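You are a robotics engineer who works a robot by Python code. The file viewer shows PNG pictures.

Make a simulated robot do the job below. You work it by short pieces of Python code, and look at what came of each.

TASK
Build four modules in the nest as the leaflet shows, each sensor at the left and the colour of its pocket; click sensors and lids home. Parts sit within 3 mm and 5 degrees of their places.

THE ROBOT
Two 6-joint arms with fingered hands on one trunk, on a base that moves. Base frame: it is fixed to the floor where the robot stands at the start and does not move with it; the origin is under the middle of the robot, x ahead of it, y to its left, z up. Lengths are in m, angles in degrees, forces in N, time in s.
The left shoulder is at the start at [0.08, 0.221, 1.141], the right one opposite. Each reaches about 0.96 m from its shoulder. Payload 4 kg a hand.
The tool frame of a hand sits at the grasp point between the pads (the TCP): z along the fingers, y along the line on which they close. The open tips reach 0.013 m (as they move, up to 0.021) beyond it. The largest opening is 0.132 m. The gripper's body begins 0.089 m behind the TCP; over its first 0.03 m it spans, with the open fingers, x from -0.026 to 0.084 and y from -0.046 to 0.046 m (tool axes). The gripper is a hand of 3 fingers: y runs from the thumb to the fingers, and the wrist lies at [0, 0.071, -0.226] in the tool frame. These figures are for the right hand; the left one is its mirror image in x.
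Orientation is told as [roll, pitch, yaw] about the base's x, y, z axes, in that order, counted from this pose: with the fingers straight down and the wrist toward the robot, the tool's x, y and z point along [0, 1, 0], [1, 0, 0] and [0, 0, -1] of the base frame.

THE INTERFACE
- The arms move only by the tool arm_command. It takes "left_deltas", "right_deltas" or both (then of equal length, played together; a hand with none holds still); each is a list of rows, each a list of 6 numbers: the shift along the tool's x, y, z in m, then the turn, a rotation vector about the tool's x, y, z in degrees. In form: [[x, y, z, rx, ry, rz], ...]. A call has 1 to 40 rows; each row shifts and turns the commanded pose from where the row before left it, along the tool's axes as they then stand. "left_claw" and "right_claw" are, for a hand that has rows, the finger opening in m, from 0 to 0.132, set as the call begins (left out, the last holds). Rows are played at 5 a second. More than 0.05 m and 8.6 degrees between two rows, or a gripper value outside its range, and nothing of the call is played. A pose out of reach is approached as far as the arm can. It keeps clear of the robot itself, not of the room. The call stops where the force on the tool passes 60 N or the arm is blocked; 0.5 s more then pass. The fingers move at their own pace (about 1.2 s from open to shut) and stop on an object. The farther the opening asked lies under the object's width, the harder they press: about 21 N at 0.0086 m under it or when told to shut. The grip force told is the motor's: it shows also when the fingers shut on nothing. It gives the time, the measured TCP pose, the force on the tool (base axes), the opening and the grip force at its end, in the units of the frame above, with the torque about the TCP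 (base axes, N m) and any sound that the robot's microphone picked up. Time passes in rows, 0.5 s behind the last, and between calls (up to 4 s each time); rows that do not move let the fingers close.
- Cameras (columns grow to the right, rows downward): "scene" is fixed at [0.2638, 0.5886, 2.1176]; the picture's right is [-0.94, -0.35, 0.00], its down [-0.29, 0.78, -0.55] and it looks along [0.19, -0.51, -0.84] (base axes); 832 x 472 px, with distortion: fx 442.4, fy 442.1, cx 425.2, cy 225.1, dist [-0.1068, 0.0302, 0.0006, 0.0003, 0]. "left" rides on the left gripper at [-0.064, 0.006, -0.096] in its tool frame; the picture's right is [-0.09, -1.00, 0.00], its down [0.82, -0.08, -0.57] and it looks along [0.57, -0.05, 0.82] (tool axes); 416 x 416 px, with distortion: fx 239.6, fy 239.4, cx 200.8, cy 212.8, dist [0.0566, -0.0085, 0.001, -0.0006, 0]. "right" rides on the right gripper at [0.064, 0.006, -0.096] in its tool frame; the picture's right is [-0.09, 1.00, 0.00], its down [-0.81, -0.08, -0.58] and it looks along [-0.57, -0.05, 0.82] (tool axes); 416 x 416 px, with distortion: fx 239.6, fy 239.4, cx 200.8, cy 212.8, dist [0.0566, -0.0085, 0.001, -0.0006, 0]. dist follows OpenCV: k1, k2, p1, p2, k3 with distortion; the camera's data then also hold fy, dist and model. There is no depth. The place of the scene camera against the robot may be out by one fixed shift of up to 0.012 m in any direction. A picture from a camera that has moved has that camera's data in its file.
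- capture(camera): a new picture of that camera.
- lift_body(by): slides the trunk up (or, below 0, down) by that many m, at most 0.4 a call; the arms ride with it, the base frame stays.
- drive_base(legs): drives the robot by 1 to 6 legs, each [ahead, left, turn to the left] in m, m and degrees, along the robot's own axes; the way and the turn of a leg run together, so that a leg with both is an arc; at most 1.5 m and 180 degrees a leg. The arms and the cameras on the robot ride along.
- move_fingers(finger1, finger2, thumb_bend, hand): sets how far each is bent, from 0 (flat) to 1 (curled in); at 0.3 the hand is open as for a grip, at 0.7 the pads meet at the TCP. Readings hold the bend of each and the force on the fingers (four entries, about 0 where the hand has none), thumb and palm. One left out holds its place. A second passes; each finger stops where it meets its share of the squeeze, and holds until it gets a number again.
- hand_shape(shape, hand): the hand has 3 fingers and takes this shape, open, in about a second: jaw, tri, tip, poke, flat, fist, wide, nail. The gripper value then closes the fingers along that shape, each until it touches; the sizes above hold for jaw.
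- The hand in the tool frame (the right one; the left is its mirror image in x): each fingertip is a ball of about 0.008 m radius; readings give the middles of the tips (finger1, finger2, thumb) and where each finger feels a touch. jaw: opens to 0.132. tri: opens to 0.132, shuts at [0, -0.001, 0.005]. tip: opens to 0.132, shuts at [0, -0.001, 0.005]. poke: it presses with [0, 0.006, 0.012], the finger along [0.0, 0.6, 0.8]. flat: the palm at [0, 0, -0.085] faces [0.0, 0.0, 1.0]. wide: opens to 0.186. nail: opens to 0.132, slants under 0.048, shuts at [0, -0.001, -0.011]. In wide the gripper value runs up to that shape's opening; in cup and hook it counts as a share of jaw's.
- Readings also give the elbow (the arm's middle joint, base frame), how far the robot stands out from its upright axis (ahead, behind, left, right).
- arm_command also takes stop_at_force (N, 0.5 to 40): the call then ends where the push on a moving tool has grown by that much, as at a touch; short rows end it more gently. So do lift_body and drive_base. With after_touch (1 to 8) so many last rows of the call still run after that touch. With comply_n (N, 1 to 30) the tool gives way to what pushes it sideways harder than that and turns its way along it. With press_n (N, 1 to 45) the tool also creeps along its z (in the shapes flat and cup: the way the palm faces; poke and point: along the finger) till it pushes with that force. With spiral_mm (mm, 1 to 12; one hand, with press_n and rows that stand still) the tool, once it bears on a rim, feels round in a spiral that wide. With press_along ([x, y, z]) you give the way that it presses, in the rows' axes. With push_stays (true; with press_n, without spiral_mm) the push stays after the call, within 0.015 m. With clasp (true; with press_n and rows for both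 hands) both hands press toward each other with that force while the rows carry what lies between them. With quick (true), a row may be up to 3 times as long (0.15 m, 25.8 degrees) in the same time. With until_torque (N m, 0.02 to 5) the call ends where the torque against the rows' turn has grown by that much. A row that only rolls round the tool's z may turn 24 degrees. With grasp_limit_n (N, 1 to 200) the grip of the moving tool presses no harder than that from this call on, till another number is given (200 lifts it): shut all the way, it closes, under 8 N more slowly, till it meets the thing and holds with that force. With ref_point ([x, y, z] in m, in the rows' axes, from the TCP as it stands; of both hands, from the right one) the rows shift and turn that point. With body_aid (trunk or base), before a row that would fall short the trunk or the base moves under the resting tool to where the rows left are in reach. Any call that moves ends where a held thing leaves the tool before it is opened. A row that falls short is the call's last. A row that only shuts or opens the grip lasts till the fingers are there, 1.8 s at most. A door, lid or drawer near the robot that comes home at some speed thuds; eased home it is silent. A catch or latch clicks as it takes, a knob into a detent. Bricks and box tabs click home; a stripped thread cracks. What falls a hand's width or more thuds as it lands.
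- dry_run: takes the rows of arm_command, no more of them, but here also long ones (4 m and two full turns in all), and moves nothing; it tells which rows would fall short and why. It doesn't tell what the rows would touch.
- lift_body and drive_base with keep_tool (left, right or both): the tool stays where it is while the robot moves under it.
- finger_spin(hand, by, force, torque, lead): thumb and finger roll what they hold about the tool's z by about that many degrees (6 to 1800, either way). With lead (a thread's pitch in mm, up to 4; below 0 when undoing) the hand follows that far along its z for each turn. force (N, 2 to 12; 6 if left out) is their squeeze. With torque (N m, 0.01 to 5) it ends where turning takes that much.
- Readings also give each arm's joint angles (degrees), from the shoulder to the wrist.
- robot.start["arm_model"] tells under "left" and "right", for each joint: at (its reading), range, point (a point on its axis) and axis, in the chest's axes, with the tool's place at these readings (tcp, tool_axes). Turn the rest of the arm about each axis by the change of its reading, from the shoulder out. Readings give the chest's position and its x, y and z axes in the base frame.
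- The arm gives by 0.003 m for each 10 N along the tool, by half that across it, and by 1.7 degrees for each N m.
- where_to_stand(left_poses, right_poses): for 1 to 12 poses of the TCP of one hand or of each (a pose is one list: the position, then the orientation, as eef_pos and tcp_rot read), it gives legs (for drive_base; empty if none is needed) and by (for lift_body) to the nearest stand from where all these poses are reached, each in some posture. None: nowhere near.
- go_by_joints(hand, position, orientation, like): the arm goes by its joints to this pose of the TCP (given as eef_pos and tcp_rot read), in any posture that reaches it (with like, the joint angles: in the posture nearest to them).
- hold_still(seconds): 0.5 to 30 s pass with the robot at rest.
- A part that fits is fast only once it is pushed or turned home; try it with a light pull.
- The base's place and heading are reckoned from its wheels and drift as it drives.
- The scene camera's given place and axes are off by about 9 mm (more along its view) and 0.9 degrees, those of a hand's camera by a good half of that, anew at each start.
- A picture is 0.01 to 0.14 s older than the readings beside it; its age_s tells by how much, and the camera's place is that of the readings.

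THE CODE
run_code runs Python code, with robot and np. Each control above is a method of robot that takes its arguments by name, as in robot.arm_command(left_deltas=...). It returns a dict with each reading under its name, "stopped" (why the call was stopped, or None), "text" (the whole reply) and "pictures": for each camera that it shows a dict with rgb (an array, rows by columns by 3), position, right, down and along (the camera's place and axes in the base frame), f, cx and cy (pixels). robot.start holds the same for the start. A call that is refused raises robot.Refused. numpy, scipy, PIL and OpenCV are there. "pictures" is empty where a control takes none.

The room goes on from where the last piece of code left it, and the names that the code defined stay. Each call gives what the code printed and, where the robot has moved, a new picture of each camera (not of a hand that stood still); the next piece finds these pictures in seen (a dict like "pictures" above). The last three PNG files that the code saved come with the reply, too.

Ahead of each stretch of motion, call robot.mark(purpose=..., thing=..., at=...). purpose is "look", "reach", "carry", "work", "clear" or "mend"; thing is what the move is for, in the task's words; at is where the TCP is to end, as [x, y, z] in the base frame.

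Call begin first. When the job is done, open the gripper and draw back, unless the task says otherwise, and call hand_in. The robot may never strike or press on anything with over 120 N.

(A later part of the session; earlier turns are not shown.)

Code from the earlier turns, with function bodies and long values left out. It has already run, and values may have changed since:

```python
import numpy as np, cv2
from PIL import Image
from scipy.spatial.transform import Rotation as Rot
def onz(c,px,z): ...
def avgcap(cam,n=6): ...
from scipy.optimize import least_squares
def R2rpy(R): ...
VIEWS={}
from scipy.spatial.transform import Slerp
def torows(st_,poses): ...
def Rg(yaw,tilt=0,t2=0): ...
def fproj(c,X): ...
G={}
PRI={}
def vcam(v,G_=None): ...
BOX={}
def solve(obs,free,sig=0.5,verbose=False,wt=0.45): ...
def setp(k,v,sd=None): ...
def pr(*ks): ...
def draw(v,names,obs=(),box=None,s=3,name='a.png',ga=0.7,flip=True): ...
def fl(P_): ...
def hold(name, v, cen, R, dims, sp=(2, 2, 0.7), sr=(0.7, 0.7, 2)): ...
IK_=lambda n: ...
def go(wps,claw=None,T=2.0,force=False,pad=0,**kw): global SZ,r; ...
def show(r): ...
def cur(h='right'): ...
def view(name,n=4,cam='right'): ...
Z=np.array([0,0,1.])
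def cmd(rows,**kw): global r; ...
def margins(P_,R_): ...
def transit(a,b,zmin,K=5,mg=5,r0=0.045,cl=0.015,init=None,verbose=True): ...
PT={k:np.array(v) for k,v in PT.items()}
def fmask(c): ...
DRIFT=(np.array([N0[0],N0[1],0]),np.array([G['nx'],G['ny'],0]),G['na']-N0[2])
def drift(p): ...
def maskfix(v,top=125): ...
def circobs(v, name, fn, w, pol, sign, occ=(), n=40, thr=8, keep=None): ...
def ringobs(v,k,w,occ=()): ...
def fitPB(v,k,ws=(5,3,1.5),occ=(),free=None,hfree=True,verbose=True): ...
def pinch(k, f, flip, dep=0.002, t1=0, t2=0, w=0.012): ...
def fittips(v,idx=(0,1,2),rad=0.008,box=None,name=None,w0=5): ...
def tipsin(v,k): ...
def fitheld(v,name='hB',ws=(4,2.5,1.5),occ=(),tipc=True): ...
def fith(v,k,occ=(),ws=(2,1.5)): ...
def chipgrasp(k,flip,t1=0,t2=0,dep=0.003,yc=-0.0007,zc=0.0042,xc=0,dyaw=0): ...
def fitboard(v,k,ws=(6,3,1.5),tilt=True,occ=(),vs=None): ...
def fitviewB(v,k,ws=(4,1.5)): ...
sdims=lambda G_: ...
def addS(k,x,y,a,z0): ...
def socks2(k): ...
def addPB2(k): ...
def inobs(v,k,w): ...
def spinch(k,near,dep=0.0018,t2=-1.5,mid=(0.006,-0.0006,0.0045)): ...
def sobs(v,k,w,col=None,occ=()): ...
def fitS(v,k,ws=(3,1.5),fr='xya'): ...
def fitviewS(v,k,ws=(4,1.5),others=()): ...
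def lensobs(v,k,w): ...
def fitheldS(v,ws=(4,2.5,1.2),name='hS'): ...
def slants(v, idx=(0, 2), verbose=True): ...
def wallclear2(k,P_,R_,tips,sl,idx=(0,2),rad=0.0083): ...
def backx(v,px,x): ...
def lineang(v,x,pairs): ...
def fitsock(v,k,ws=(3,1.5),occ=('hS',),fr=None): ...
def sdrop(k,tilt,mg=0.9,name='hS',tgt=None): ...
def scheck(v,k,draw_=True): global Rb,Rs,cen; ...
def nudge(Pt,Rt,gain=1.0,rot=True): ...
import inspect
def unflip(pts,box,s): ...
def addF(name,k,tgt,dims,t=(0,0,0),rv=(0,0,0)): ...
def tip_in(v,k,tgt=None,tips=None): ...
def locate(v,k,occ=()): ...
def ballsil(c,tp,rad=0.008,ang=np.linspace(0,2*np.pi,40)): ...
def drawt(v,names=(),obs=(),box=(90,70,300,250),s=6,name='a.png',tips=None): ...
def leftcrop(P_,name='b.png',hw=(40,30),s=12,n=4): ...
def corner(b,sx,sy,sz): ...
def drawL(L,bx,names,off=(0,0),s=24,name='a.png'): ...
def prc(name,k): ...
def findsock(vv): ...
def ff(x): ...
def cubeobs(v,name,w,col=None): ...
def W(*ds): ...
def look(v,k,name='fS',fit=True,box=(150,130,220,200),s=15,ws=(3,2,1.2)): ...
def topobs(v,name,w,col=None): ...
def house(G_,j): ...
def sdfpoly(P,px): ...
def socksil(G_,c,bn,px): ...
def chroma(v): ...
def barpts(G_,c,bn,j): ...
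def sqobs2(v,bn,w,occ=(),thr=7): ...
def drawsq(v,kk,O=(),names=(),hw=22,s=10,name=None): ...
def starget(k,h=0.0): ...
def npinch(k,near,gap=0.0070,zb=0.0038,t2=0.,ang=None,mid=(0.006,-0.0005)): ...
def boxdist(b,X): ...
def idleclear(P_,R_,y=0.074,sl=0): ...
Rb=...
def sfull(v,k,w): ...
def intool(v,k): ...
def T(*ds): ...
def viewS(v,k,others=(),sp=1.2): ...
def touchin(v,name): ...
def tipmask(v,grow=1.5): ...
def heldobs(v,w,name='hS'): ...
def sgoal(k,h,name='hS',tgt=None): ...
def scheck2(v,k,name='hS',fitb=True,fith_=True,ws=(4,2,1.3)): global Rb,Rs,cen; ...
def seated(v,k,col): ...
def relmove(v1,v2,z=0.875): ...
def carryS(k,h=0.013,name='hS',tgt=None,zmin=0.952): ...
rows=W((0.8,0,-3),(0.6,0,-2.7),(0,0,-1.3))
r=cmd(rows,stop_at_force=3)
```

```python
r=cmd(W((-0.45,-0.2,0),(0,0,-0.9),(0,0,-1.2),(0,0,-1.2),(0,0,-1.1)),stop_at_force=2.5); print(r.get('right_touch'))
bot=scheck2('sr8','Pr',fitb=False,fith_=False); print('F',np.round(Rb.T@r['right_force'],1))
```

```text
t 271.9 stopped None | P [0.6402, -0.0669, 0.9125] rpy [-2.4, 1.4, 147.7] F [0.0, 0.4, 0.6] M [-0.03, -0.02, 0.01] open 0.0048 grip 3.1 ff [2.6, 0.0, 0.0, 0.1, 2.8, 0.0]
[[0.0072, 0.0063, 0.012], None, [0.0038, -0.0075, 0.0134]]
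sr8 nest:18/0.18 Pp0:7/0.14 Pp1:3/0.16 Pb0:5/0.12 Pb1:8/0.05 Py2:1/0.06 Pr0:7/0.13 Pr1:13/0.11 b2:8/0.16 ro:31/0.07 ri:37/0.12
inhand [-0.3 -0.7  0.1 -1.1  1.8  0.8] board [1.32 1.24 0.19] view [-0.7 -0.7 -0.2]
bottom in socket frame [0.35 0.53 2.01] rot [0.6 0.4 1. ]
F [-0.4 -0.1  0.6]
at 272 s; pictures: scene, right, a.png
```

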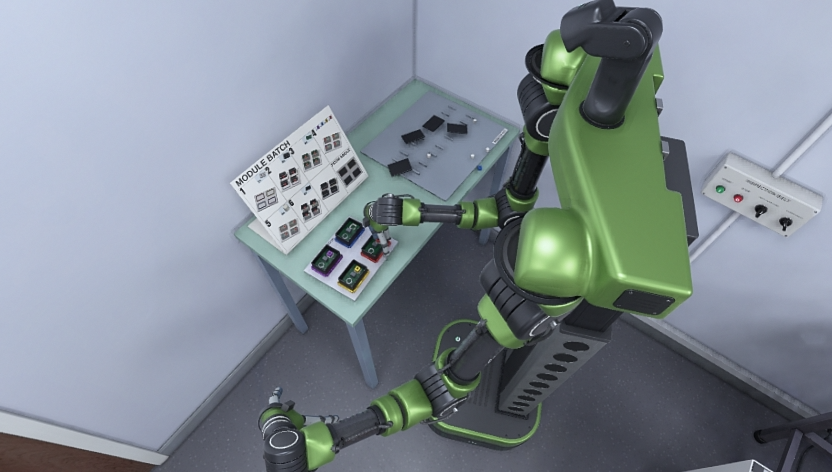

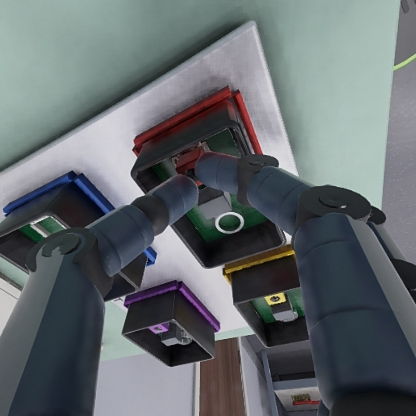

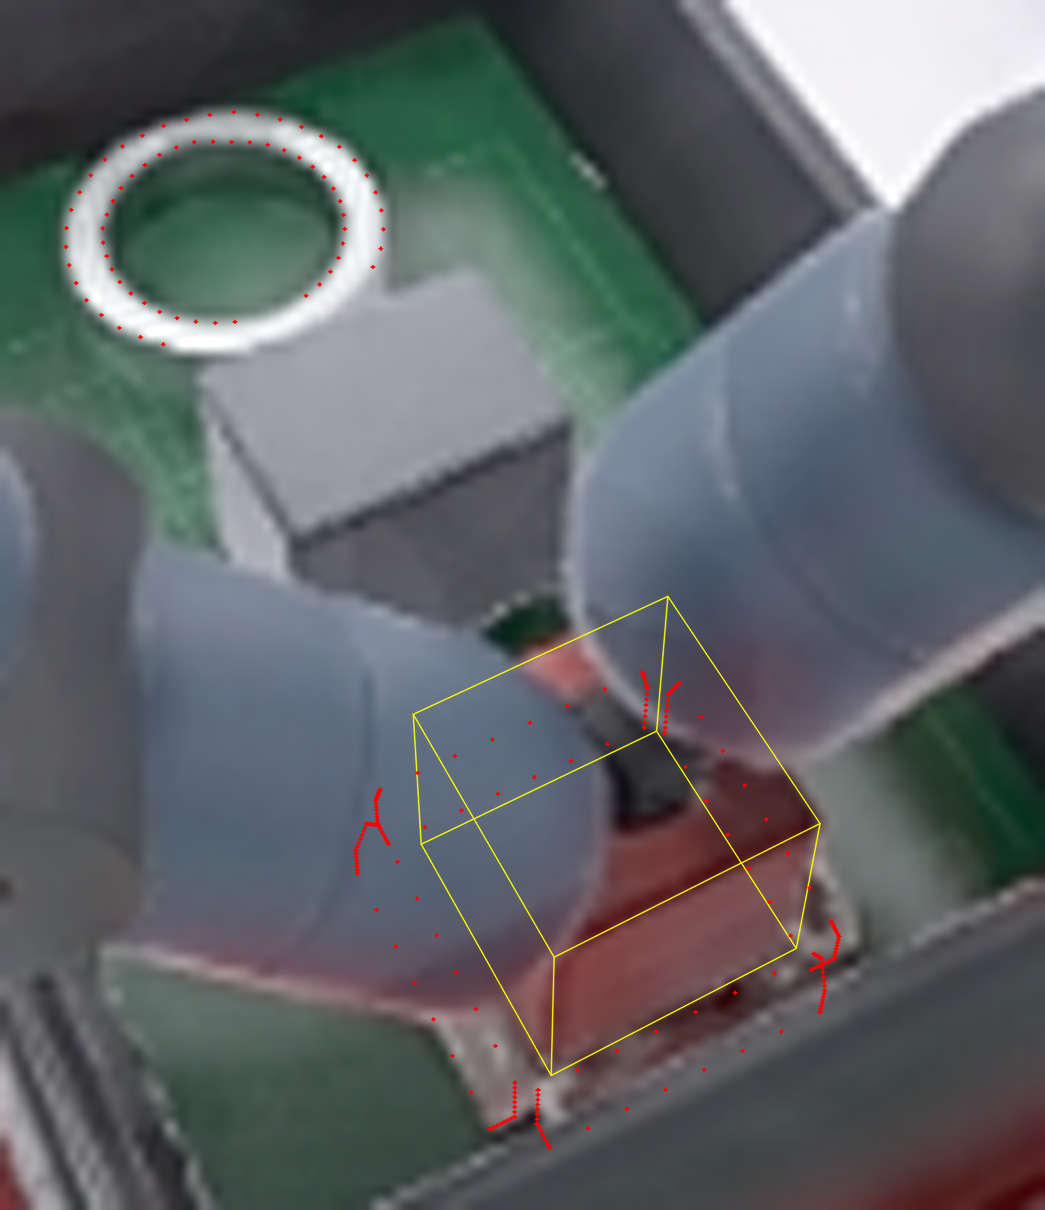

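```python
robot.mark(purpose='work',thing='red sensor (click home)',at=fl(cur()[0]-Z*0.002))
r=cmd(W(*[(0,0,-1.3)]*7),stop_at_force=10); print(r['right_bend'],r.get('right_touch'))
bot=scheck2('sr9','Pr',fitb=False,fith_=False); print('F',np.round(Rb.T@r['right_force'],1))
```

```text
t 273.7 stopped stopped in row 7 (right hand): the force on the tool changed by as much as was asked; the commanded pose now lies on the row's line, as far along as the tool got | P [0.6418, -0.0676, 0.9103] rpy [-2.3, 1.2, 147.8] F [-2.5, 0.1, 4.3] M [0.0, 0.04, -0.03] open 0.0048 grip 4.5 ff [4.0, 0.0, 0.1, 0.0, 4.3, 0.1]
   > heard: snap
   > stopped in row 7 (right hand): the force on the tool changed by as much as was asked; the commanded pose now lies on the row's line, as far along as the tool got
[0.7, 0.36, 0.72] [[0.0079, 0.0056, 0.0122], None, [0.0028, -0.0056, 0.0121]]
sr9 nest:19/0.23 Pp0:7/0.26 Pp1:4/0.28 Pb0:5/0.66 Pb1:8/0.06 Pr0:7/0.08 Pr1:13/0.06 b2:7/0.44 ro:31/0.27 ri:35/0.18
inhand [-0.3 -0.7  0.1 -1.1  1.8  0.8] board [1.32 1.24 0.19] view [-2.1  0.1  0.2]
bottom in socket frame [0.53 1.23 0.5 ] rot [0.5 0.4 1. ]
F [ 0.3 -2.5  4.3]
at 274 s; pictures: scene, a.png
```

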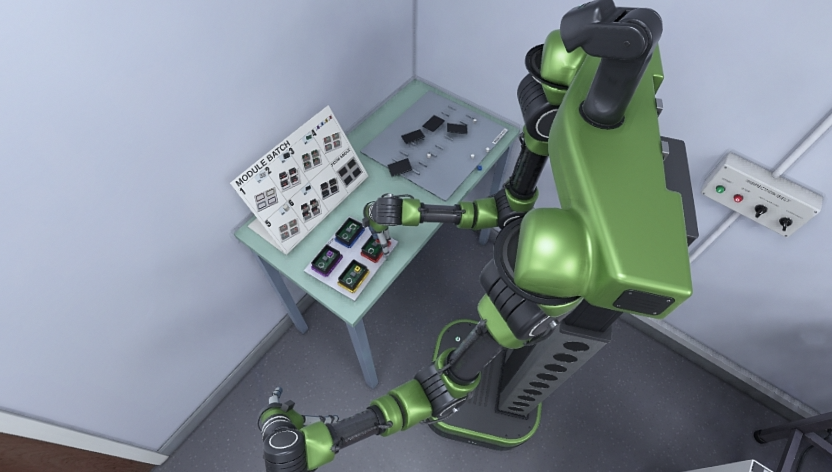

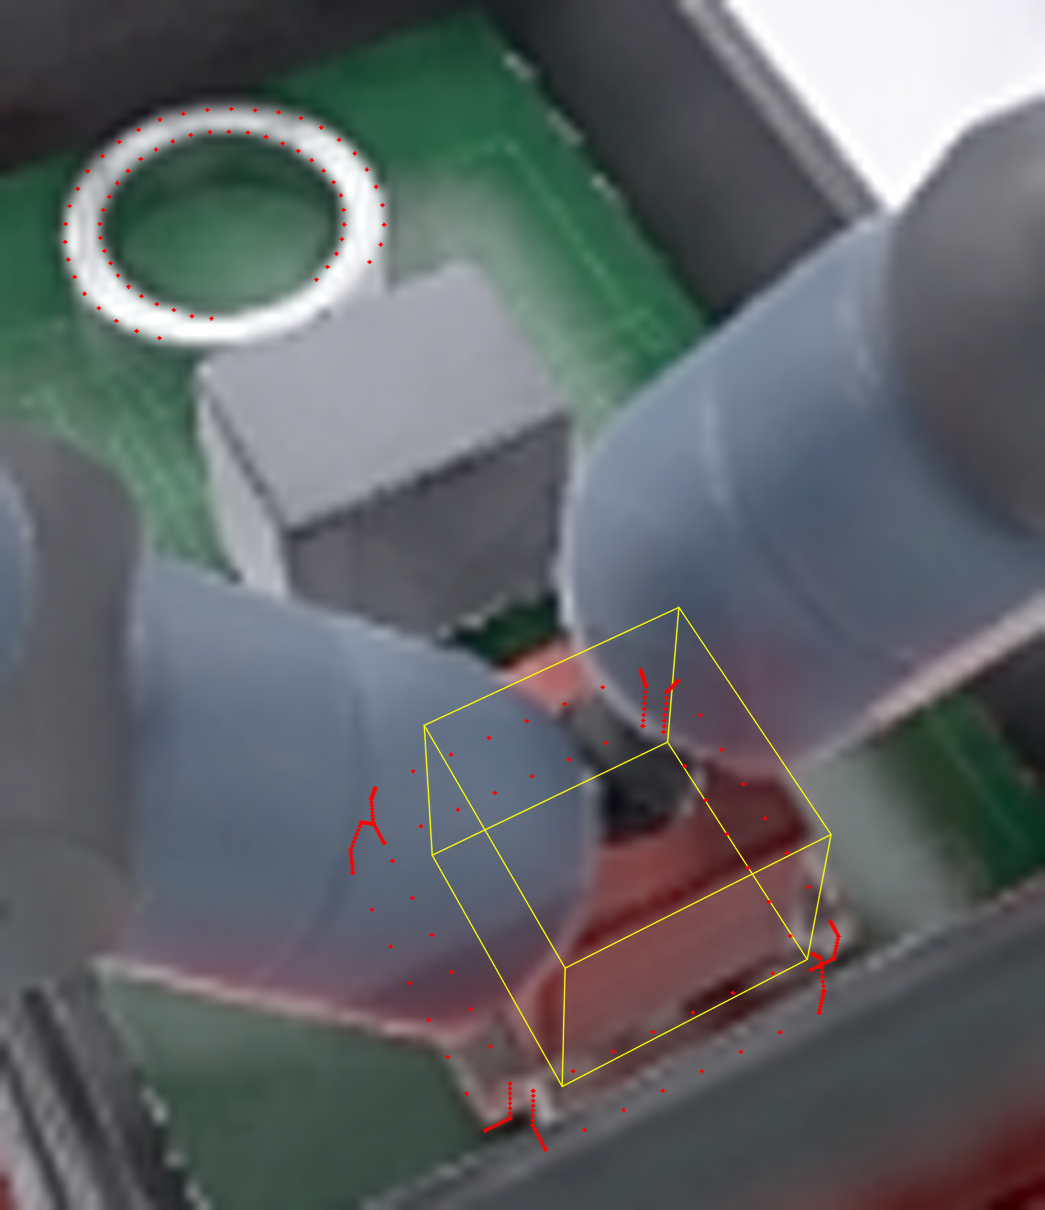

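```python
robot.mark(purpose='clear',thing='red sensor',at=fl(cur()[0]+Z*0.033))
r=cmd(W((0,-0.5,1.5)))
r=robot.move_fingers(finger1=0.69,thumb_bend=0.697,hand='right'); show(r); print(r['right_bend'],r['right_fingertips'],r.get('right_touch'))
r=cmd(W((0,0,3),(0,0,7),(0,0,10),(0,0,11)))
seated('sr10','Pr','Sr')
```

```text
t 274.3 stopped None | P [0.6393, -0.0687, 0.9128] rpy [-2.3, 1.3, 147.7] F [-0.3, 0.2, 0.1] M [0.02, 0.02, -0.04] open 0.0048 grip 2.4 ff [1.9, 0.1, 0.1, 0.0, 2.8, 0.0]
t 275.2 stopped None | P [0.6392, -0.069, 0.9128] rpy [-2.3, 1.3, 147.7] F [0.9, -0.4, -0.1] M [-0.02, 0.05, -0.01] open 0.0096 grip 0.0 ff [0.1, 0.0, 0.0, 0.0, 0.0, 0.1]
[0.69, 0.36, 0.68] [[0.0117, 0.0099, 0.0036], [-0.0115, 0.0637, 0.0047], [-0.0005, -0.0119, 0.0047]] None
t 276.5 stopped None | P [0.6382, -0.068, 0.942] rpy [-2.3, 1.3, 147.7] F [0.4, -0.1, -0.5] M [0.01, -0.01, 0.0] open 0.0086 grip 0.0 ff [0.0, 0.0, 0.0, 0.1, 0.0, 0.0]
sr10 nest:20/0.08 Pp0:7/0.10 Pp1:6/0.09 Pb0:7/0.04 Pb1:8/0.13 Py1:7/0.04 Py2:1/0.09 Pr0:9/0.22 Pr1:11/0.24 b0:1/0.90 b2:11/0.12 ro:26/0.13 ri:28/0.12
board [ 1.63  2.05 -0.06] sensor [-0.1  0.3  0.   0.   0.   2.1]
at 277 s; pictures: scene, right, a.png
```

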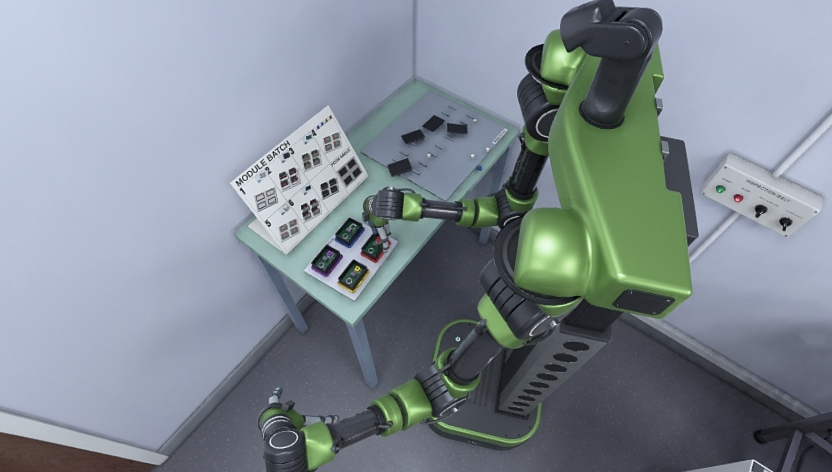

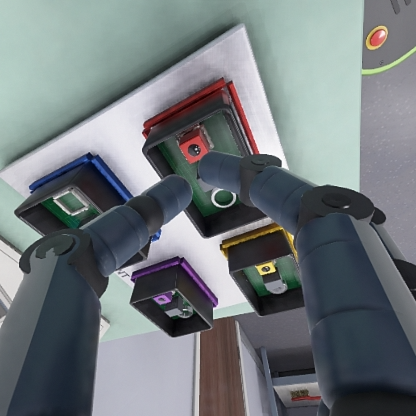

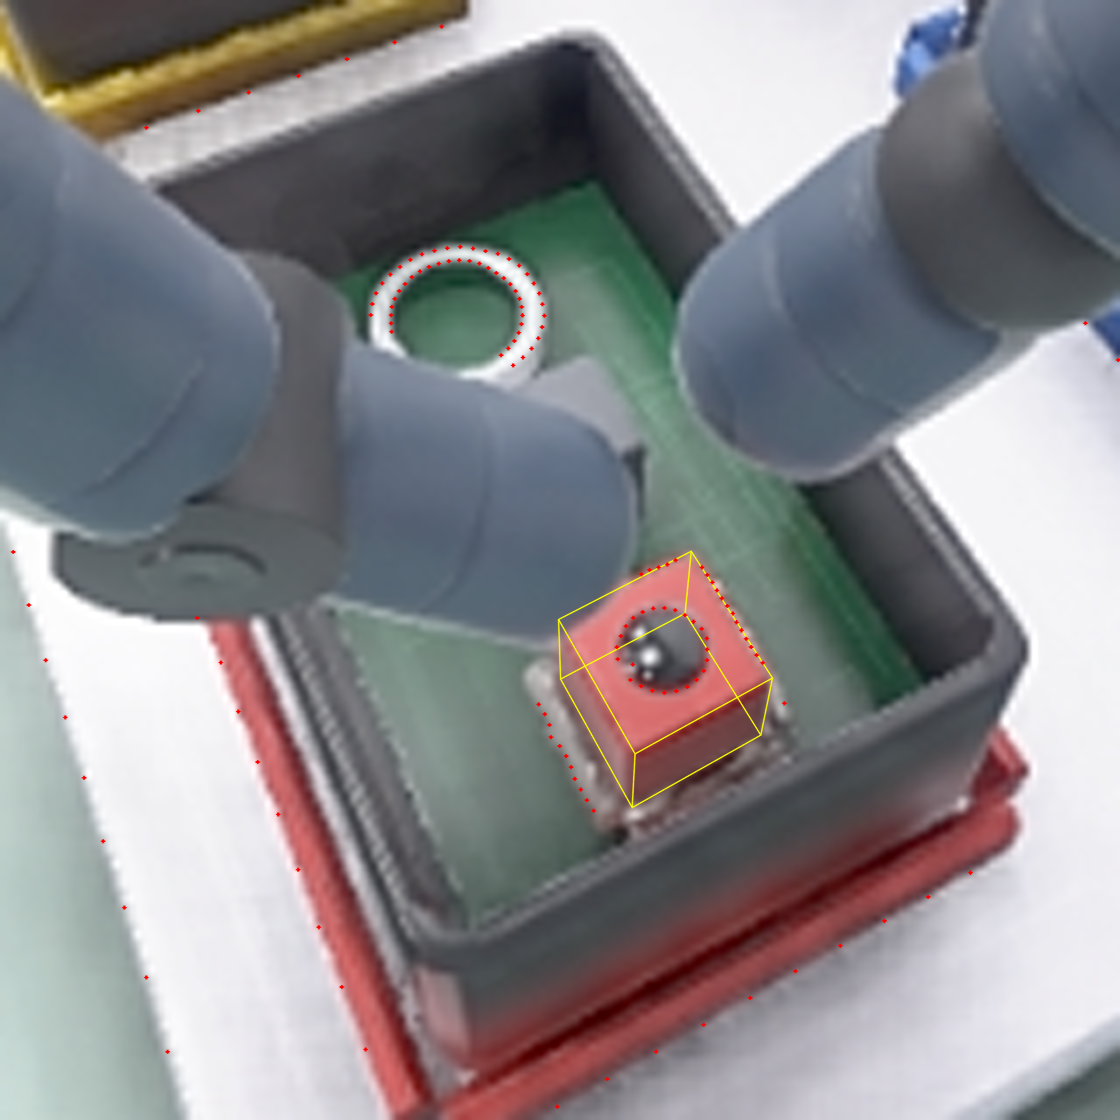

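```python
for vv,kk in [('sr10','Pr'),('sr6','Pr'),('sp11','Pp'),('sp7','Pp'),('y_d','Py'),('y_m6','Py'),('sr10','Pb'),('sr6','Pb')]:
    print(vv,kk,end=' '); fith(vv,kk,())
print({k:[round(float(G['B'+k+n]),2) for n in 'uva'] for k in('Pp','Pb','Py','Pr')})
# views that show the blue sensor
P_=BOX['Sb'](G,None)[0]; L_=[]
for vv,V in VIEWS.items():
    if V.get('hand')!='right' or V.get('t',0) is None: continue
    try: c=vcam(vv)
    except Exception: continue
    dz=(P_-c['position'])@c['along']
    if dz>0.03:
        p=fproj(c,np.array([P_]))[0]; dd=np.linalg.norm(P_-c['position'])
        if (p>5).all() and (p<410).all() and dd<dz*1.6: L_.append((round(float(dd),3),vv,p.astype(int).tolist(),V.get('t')))
print(sorted(L_)[:16])
```

```text
sr10 Pr sr10 HPr:45/0.09
HPru=-0.6947(0.1756)  HPrv=-0.0135(0.1973)  HPra=-0.0474(0.3467)
sr6 Pr sr6 HPr:50/0.17
HPru=-0.7819(0.1583)  HPrv=-0.2438(0.2151)  HPra=0.0873(0.3362)
sp11 Pp sp11 HPp:74/0.12
HPpu=-0.3679(0.1170)  HPpv=-0.1336(0.1769)  HPpa=-0.2664(0.2667)
sp7 Pp sp7 HPp:65/0.13
HPpu=-0.2229(0.1355)  HPpv=-0.2513(0.1814)  HPpa=-0.3403(0.2690)
y_d Py y_d HPy:56/0.09
HPyu=-0.1541(0.1744)  HPyv=-0.8310(0.1835)  HPya=-0.5106(0.3502)
y_m6 Py y_m6 HPy:60/0.09
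HPyu=-0.2351(0.1846)  HPyv=-1.1417(0.1888)  HPya=-0.3934(0.4244)
sr10 Pb sr10 HPb:22/0.15
HPbu=-0.2853(0.3515)  HPbv=-0.2985(0.2694)  HPba=0.3972(0.5478)
sr6 Pb sr6 HPb:35/0.26
HPbu=-0.5966(0.3523)  HPbv=-0.4521(0.2260)  HPba=0.5614(0.5143)
{'Pp': [0.27, 1.67, -0.45], 'Pb': [1.73, 2.14, 0.61], 'Py': [1.85, -0.82, 0.27], 'Pr': [1.63, 2.05, -0.06]}
[]
at 277 s; pictures: none, as the robot has not moved
```

```python
def viewsof(P_,n=12,mx=1.7):
    L_=[]
    for vv,V in VIEWS.items():
        if V.get('hand')!='right': continue
        try: c=vcam(vv)
        except Exception: continue
        dz=(P_-c['position'])@c['along']
        if dz>0.03:
            p=fproj(c,np.array([P_]))[0]; dd=np.linalg.norm(P_-c['position'])
            if (p>5).all() and (p<410).all() and dd<dz*mx and fmask(V)[int(p[1]),int(p[0])]==0: L_.append((round(float(dd),3),vv,p.astype(int).tolist()))
    return sorted(L_)[:n]
def sheet(P_,names=(),n=8,hw=25,s=6,name='a.png',L_=None):
    L_=L_ or viewsof(P_,n); print(L_); ims=[]
    for dd,vv,(x,y) in L_:
        x,y=np.clip([x,y],hw,415-hw); im=np.ascontiguousarray(draw(vv,names,box=(x-hw,y-hw,x+hw,y+hw),s=s,name=None)); cv2.putText(im,vv,(4,16),0,0.6,(255,0,0),1); ims.append(im)
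    while len(ims)%4: ims.append(ims[0]*0)
    Image.fromarray(np.vstack([np.hstack(ims[i:i+4]) for i in range(0,len(ims),4)])).save(name)
print(BOX['Sb'](G,None)[0],G['Sba']); sheet(BOX['Sb'](G,None)[0],['Sb'],n=12)
```

```text
[ 0.42533856 -0.51948732  0.86686734] 0.0
[]
Traceback (most recent call last):
  File "code225", line 18, in <module>
    print(BOX['Sb'](G,None)[0],G['Sba']); sheet(BOX['Sb'](G,None)[0],['Sb'],n=12)
                                          ~~~~~^^^^^^^^^^^^^^^^^^^^^^^^^^^^^^^^^^
  File "code225", line 17, in sheet
    Image.fromarray(np.vstack([np.hstack(ims[i:i+4]) for i in range(0,len(ims),4)])).save(name)
                    ~~~~~~~~~^^^^^^^^^^^^^^^^^^^^^^^^^^^^^^^^^^^^^^^^^^^^^^^^^^^^^^
ValueError: need at least one array to concatenate
at 277 s; pictures: none, as the robot has not moved
```

```python
print([(k,V.get('hand')) for k,V in VIEWS.items()][:12], len(VIEWS)); print({k:np.round(v_,4).tolist() for k,v_ in PT.items()})
print(viewsof(BOX['Sb'](G,None)[0],mx=2.5)); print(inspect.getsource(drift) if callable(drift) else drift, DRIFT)
S=avgcap('scene',16); Lf=avgcap('left',12)
a=cv2.resize(S['rgb'][155:180,465:495],None,fx=20,fy=20,interpolation=cv2.INTER_LANCZOS4)
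x,y=fproj(Lf,np.array([BOX['Sb'](G,None)[0]]))[0].astype(int)
b=cv2.resize(Lf['rgb'][y-15:y+10,x-17:x+13],None,fx=20,fy=20,interpolation=cv2.INTER_LANCZOS4)[::-1,::-1]
Image.fromarray(np.hstack([a,b])).save('a.png')
```

```text
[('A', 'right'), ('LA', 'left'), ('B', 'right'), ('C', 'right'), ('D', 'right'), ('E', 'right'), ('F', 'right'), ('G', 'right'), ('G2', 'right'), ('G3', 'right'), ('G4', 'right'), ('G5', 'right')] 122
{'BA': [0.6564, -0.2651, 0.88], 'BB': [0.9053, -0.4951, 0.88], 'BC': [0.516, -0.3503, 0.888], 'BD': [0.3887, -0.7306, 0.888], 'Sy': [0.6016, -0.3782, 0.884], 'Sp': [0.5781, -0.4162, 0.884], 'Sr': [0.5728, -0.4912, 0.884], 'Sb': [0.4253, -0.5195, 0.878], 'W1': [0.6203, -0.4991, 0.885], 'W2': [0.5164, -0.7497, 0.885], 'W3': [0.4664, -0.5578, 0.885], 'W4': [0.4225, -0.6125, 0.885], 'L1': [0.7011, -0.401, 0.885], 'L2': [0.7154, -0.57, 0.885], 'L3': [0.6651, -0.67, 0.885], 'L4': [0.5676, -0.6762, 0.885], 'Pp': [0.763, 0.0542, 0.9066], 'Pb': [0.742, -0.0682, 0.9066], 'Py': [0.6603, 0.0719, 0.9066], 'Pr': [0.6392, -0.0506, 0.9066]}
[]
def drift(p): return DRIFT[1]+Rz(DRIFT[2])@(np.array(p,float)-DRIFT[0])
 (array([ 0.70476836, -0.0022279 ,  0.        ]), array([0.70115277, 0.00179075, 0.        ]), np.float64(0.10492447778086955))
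at 277 s; pictures: a.png
```

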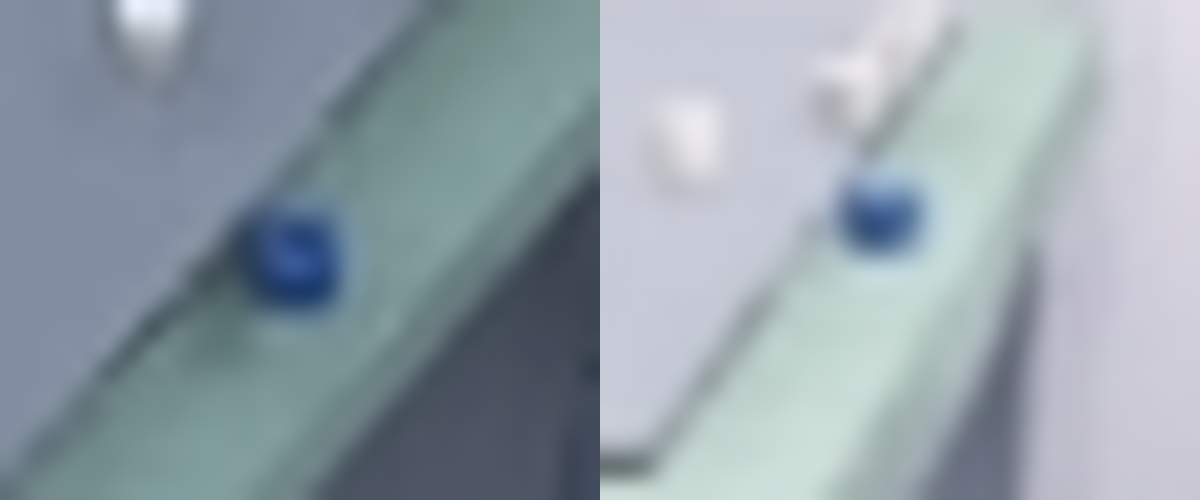

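```python
print(viewsof(PT['W1'],6)); G['Sba']=18.; print(G['Sbz'])
PS,RS=npinch('Sb',92,ang=18.,gap=0.0065); print(PS,R2rpy(RS),margins(PS,RS))
robot.mark(purpose='reach',thing='blue sensor',at=fl(PS))
tr_=transit(cur(),(PS+Z*0.05,RS),0.945); go(tr_+[(PS+Z*0.03,RS,0.02)])
COL='Sb'; c=view('sb1'); maskfix('sb1',90); drawt('sb1',['Sb'],box=(110,70,270,220),s=8);
```

```text
[(0.157, 'sp1', [7, 139]), (0.27, 'K2', [291, 379]), (0.27, 'K3', [292, 378]), (0.29, 'K1', [284, 315]), (0.313, 'ba3', [216, 395]), (0.314, 'ba4', [213, 396])]
0.8605
[ 0.43133856 -0.51898732  0.88353469] [ 0.  0. 90.] (array([ 43.58504569,  25.66907778,  45.07600502,  54.15810806,
        45.84189194,  31.8370788 , 124.94476585]), array([  63.41495431,   -8.59961511,    0.        ,  101.92399498,
        -24.36745684,  -60.84189194, -140.1629212 ]))
[[638, -68, 943, 148, 2, 1], [605, -145, 945, 138, 2, 1], [574, -223, 946, 128, 1, 0], [544, -299, 947, 119, 0, 0], [510, -367, 948, 109, 0, 0], [465, -439, 945, 100, 0, 1], [431, -519, 934, 90, 0, 0]]
rows 15 margins [ 44   5  27  36  50  29 139] max step 7.9 room 0.207 q_end [  63   -9    0  107  -23  -65 -142]
t 280.7 stopped None | P [0.4319, -0.5176, 0.9149] rpy [-0.2, 0.0, 89.8] F [-0.4, 0.2, -0.1] M [-0.01, -0.02, 0.0] open 0.0086 grip 0.1 ff [0.0, 0.0, 0.0, 0.0, 0.1, 0.1]
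   err mm/deg [0.6 1.4 1.4] [-0.  -0.2 -0.2]
at 281 s; pictures: scene, right, a.png
```

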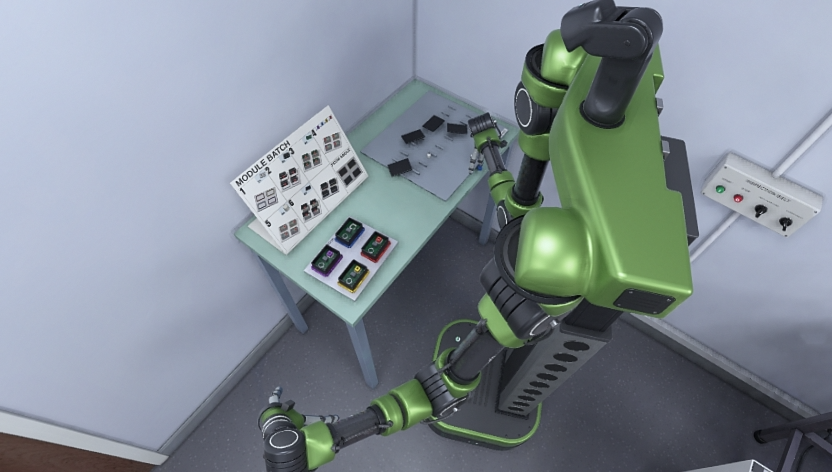

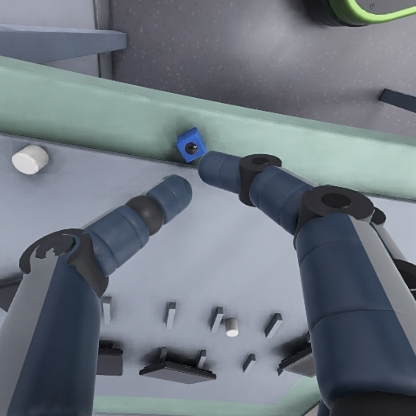

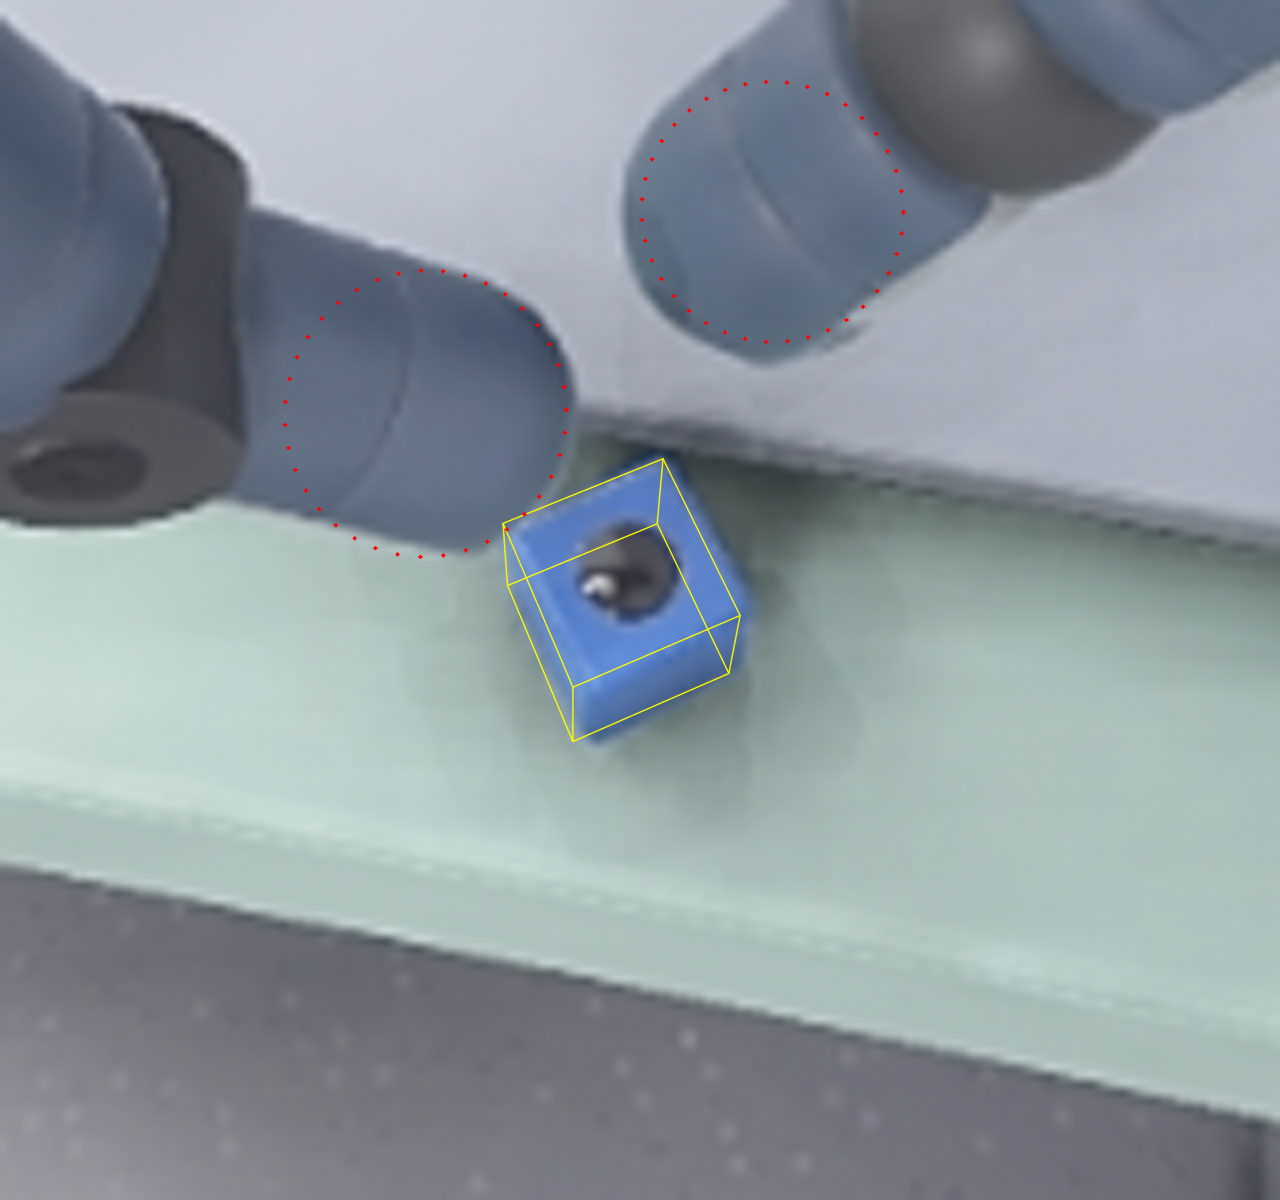

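```python
v='sb1'; setp('Sbx',G['Sbx'],0.01); setp('Sby',G['Sby'],0.01); setp('Sba',24,20); setp('Sbz',0.861,0.004)
for w in (3,2,1.2): O=sfull(v,'Sb',w); solve(O,['Sb'+n for n in 'xyaz'],verbose=w<2)
pr(*['Sb'+n for n in 'xyaz']); intool(v,'Sb'); draw(v,['Sb'],O,box=(160,115,220,175),s=16)
# same test on red for the size bias
G2=dict(G)
for vv,kk in[('sr1','Sr'),('sp1','Sr'),('sy2','Sp')]:
    for i in range(6): G['%s_d%d'%(vv,i)]=0
    old={kk+n:PRI[kk+n] for n in 'xyaz'}; PRI[kk+'z']=(0.869,0.004)
    for w in (3,1.2): solve(sfull(vv,kk,w),[kk+n for n in 'xyaz'])
    pr(kk+'z'); PRI.update(old); G.update(G2)
```

```text
sb1 Sb:51/0.13 lens:24/0.16
Sbx=0.4244(0.0006)  Sby=-0.5200(0.0002)  Sba=22.0689(2.0288)  Sbz=0.8625(0.0015)
top centre in tool [ 8.3 -3.  39.5] angle 22.3 up [-0.004 -0.001 -1.   ]
Srz=0.8696(0.0014)
Srz=0.8701(0.0008)
Spz=0.8702(0.0006)
at 281 s; pictures: a.png
```

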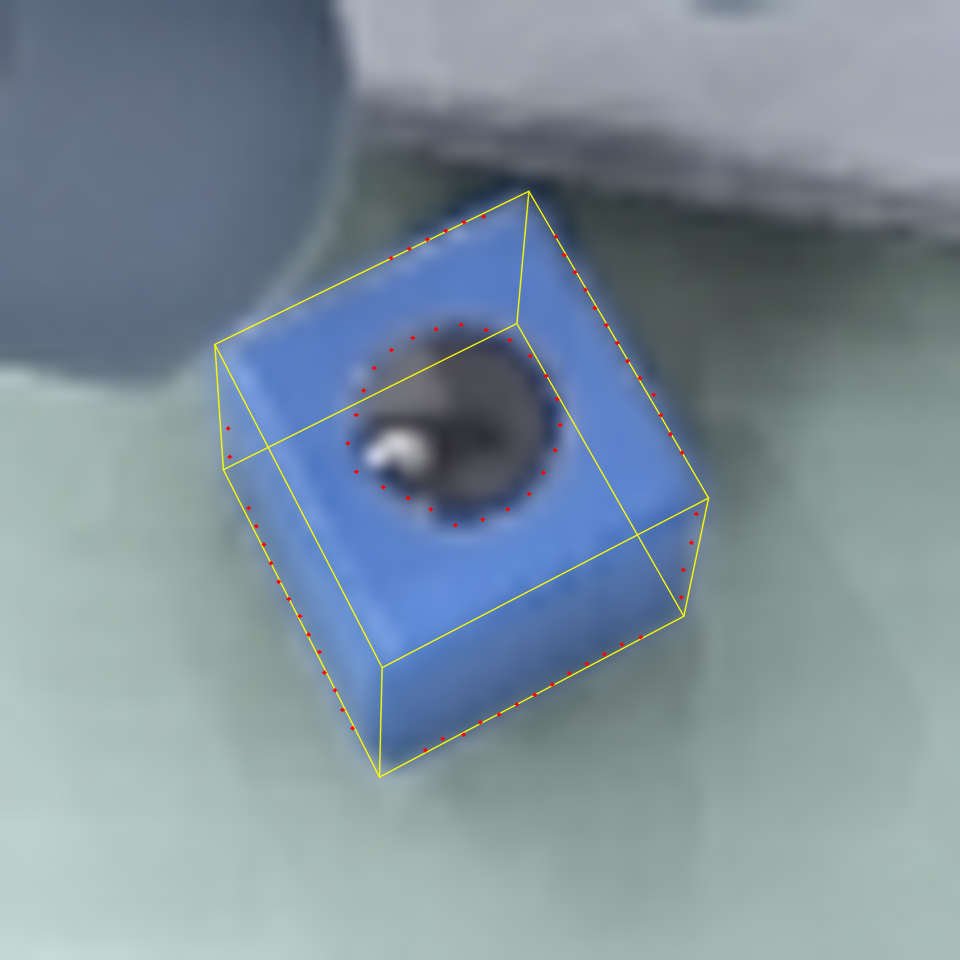

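```python
def approach(v,k,top,ang=None,vel=0.008):
    c=vcam(v); b=BOX[k](G,c); P0,R0c=cur(); Rt=c['Rt']
    if ang is not None:
        a=np.degrees(np.arctan2(b[1][1,0],b[1][0,0]))-ang; y0=R2rpy(Rt)[2]; a+=90*np.round((y0-a)/90); Rn=Rg(a)
    else: Rn=Rt
    Pn=b[0]+b[1][:,2]*b[2][2]-Rn@np.array(top)*1e-3; d=Pn-c['Pt']; R1=Rn@Rt.T@R0c; print('move',np.round(d*1e3,1))
    n=max(2,int(np.ceil(abs(d[2])/vel))+1); u=np.arange(1,n+1)/n; ul=np.minimum(u*1.5,1); uz=1-(1-u)**1.5; sl=Slerp([0,1],Rot.from_matrix(np.array([R0c,R1])))
    return cmd(torows((P0,R0c),[(P0+d*[a_,a_,z_],sl(a_).as_matrix()) for a_,z_ in zip(ul,uz)]))
r=approach('sb1','Sb',(6.0,-0.3,13.0),ang=18.)
O,t=viewS('sb2','Sb'); drawt('sb2',['Sb'],O,box=(130,110,260,220),s=9);
```

```text
move [ -2.2  -2.2 -26.5]
t 282.1 stopped None | P [0.429, -0.5205, 0.8864] rpy [0.0, 0.0, 94.1] F [0.0, 0.3, -0.3] M [0.04, 0.03, 0.0] open 0.0086 grip 0.0 ff [0.0, 0.1, 0.0, 0.0, 0.0, 0.1]
sb2 Sb:21/0.10
view [1.  0.9 0.3] [0.5 0.3 1.1]
top centre in tool [ 5.6 -0.2 12.1] angle 18.0 up [ 0.001 -0.    -1.   ]
at 282 s; pictures: scene, right, a.png
```

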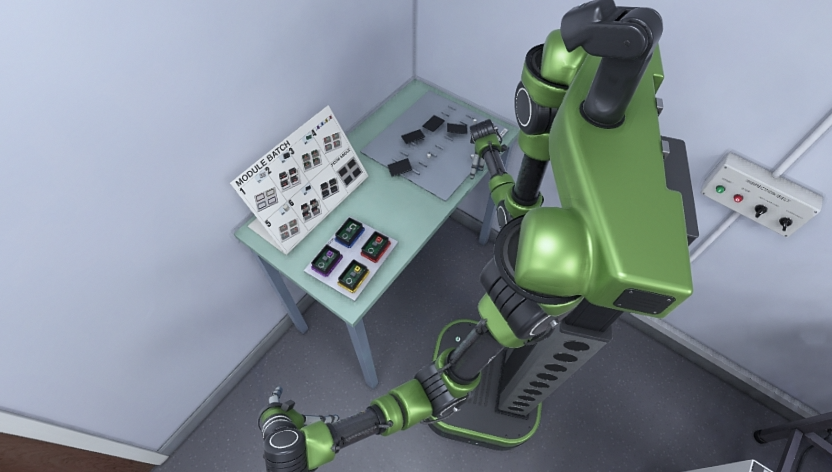

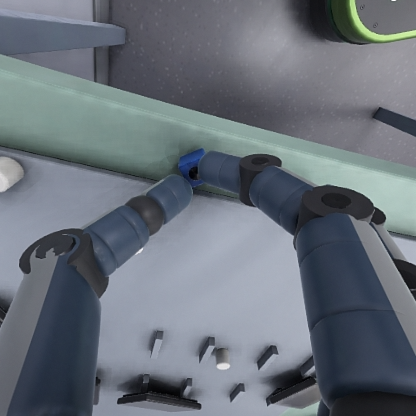

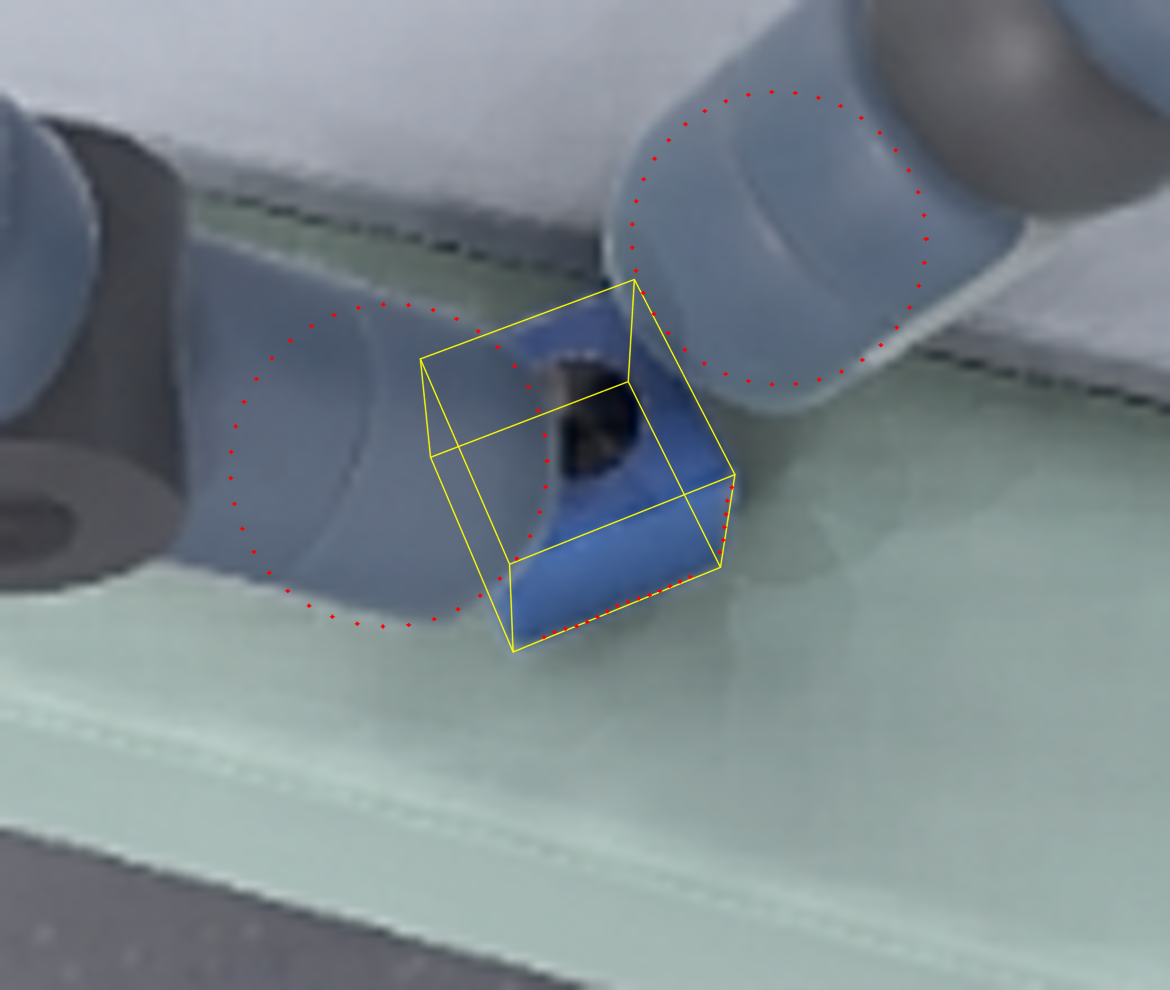

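```python
r=cmd(T((0,0,1.2),(0,0,1.1))); print(r['right_fingertips'],r.get('right_touch'))
O,t=viewS('sb3','Sb'); drawt('sb3',['Sb'],O,box=(130,110,260,220),s=9);
```

```text
t 282.9 stopped None | P [0.4294, -0.5212, 0.8853] rpy [0.0, 0.0, 94.1] F [-0.6, -0.2, 0.0] M [-0.02, 0.01, 0.01] open 0.0086 grip 0.0 ff [0.1, 0.0, 0.0, 0.0, 0.1, 0.0]
[[0.0117, 0.0099, 0.0036], [-0.0115, 0.0637, 0.0047], [-0.0005, -0.0119, 0.0047]] None
sb3 Sb:21/0.06
view [0.9 0.5 0.3] [0.5 0.3 1.1]
top centre in tool [ 5.5  0.5 10.6] angle 18.0 up [-0. -0. -1.]
at 283 s; pictures: scene, a.png
```

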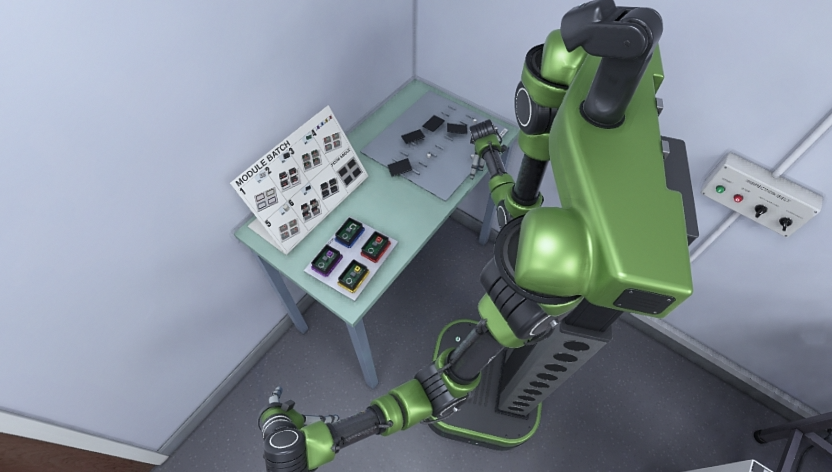

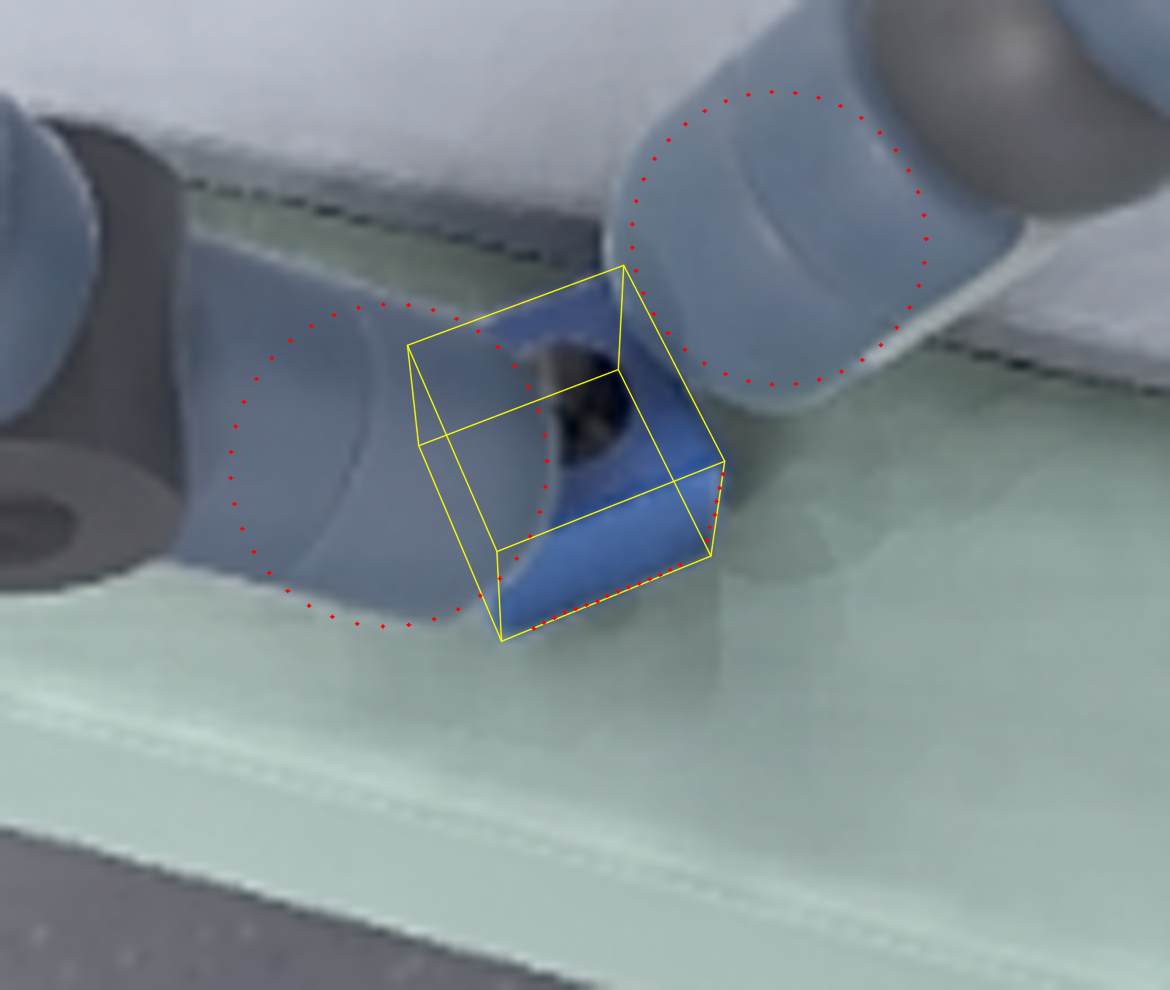

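```python
r=cmd(T((-0.15,0.15,0.6),(0,0,0.6))); print(r.get('right_touch'))
O,t=viewS('sb4','Sb')
ff_=r['right_finger forces']
if max(ff_[0],ff_[4])>0.25:
    r=robot.move_fingers(finger1=0.735,thumb_bend=0.735,hand='right'); show(r); print(r['right_bend'],r['right_fingertips'],r.get('right_touch'))
    b=BOX['Sb'](G,None); hold('hS','sb4',b[0],b[1],sdims,sp=(1.5,1.5,0.7),sr=(3,3,5))
    c=view('sb5'); maskfix('sb5',90)
    for w in (3,2,1.2): O=heldobs('sb5',w); solve(O,IK_('hS'),verbose=w<2)
    print(np.round([G[q_] for q_ in IK_('hS')],1)); intool('sb5','hS'); drawt('sb5',['hS'],O,box=(130,110,260,220),s=9)
else: drawt('sb4',['Sb'],O,box=(130,110,260,220),s=9)
```

```text
t 284.0 stopped None | P [0.4286, -0.5195, 0.8832] rpy [0.0, 0.0, 94.1] F [-0.9, -0.3, 0.9] M [0.0, 0.0, 0.01] open 0.0076 grip 0.6 ff [1.0, 0.1, 0.0, 0.0, 0.4, 0.0]
[[0.01, 0.0051, 0.0114], None, [0.0013, -0.0058, 0.0105]]
sb4 Sb:19/0.11
view [1.  0.6 0.4] [0.5 0.3 1.1]
top centre in tool [ 5.5 -0.4  8.9] angle 18.0 up [ 0.  0. -1.]
t 284.9 stopped None | P [0.4285, -0.5198, 0.8837] rpy [0.0, 0.0, 94.1] F [0.3, -0.4, 1.4] M [-0.02, 0.02, -0.03] open 0.0049 grip 4.0 ff [4.1, 0.0, 0.0, 0.1, 4.7, 0.1]
[0.7, 0.36, 0.73] [[0.0123, 0.0088, 0.0046], [-0.0115, 0.0637, 0.0047], [-0.0004, -0.0074, 0.003]] [[0.009, 0.0075, 0.013], None, [0.0034, -0.007, 0.0122]]
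sb5 hS:16/0.11
[ 0.1  0.1  0.  -0.2 -0.   1.5]
top centre in tool [ 5.5 -0.2  8.9] angle 19.6 up [ 0.002  0.003 -1.   ]
at 285 s; pictures: scene, right, a.png
```

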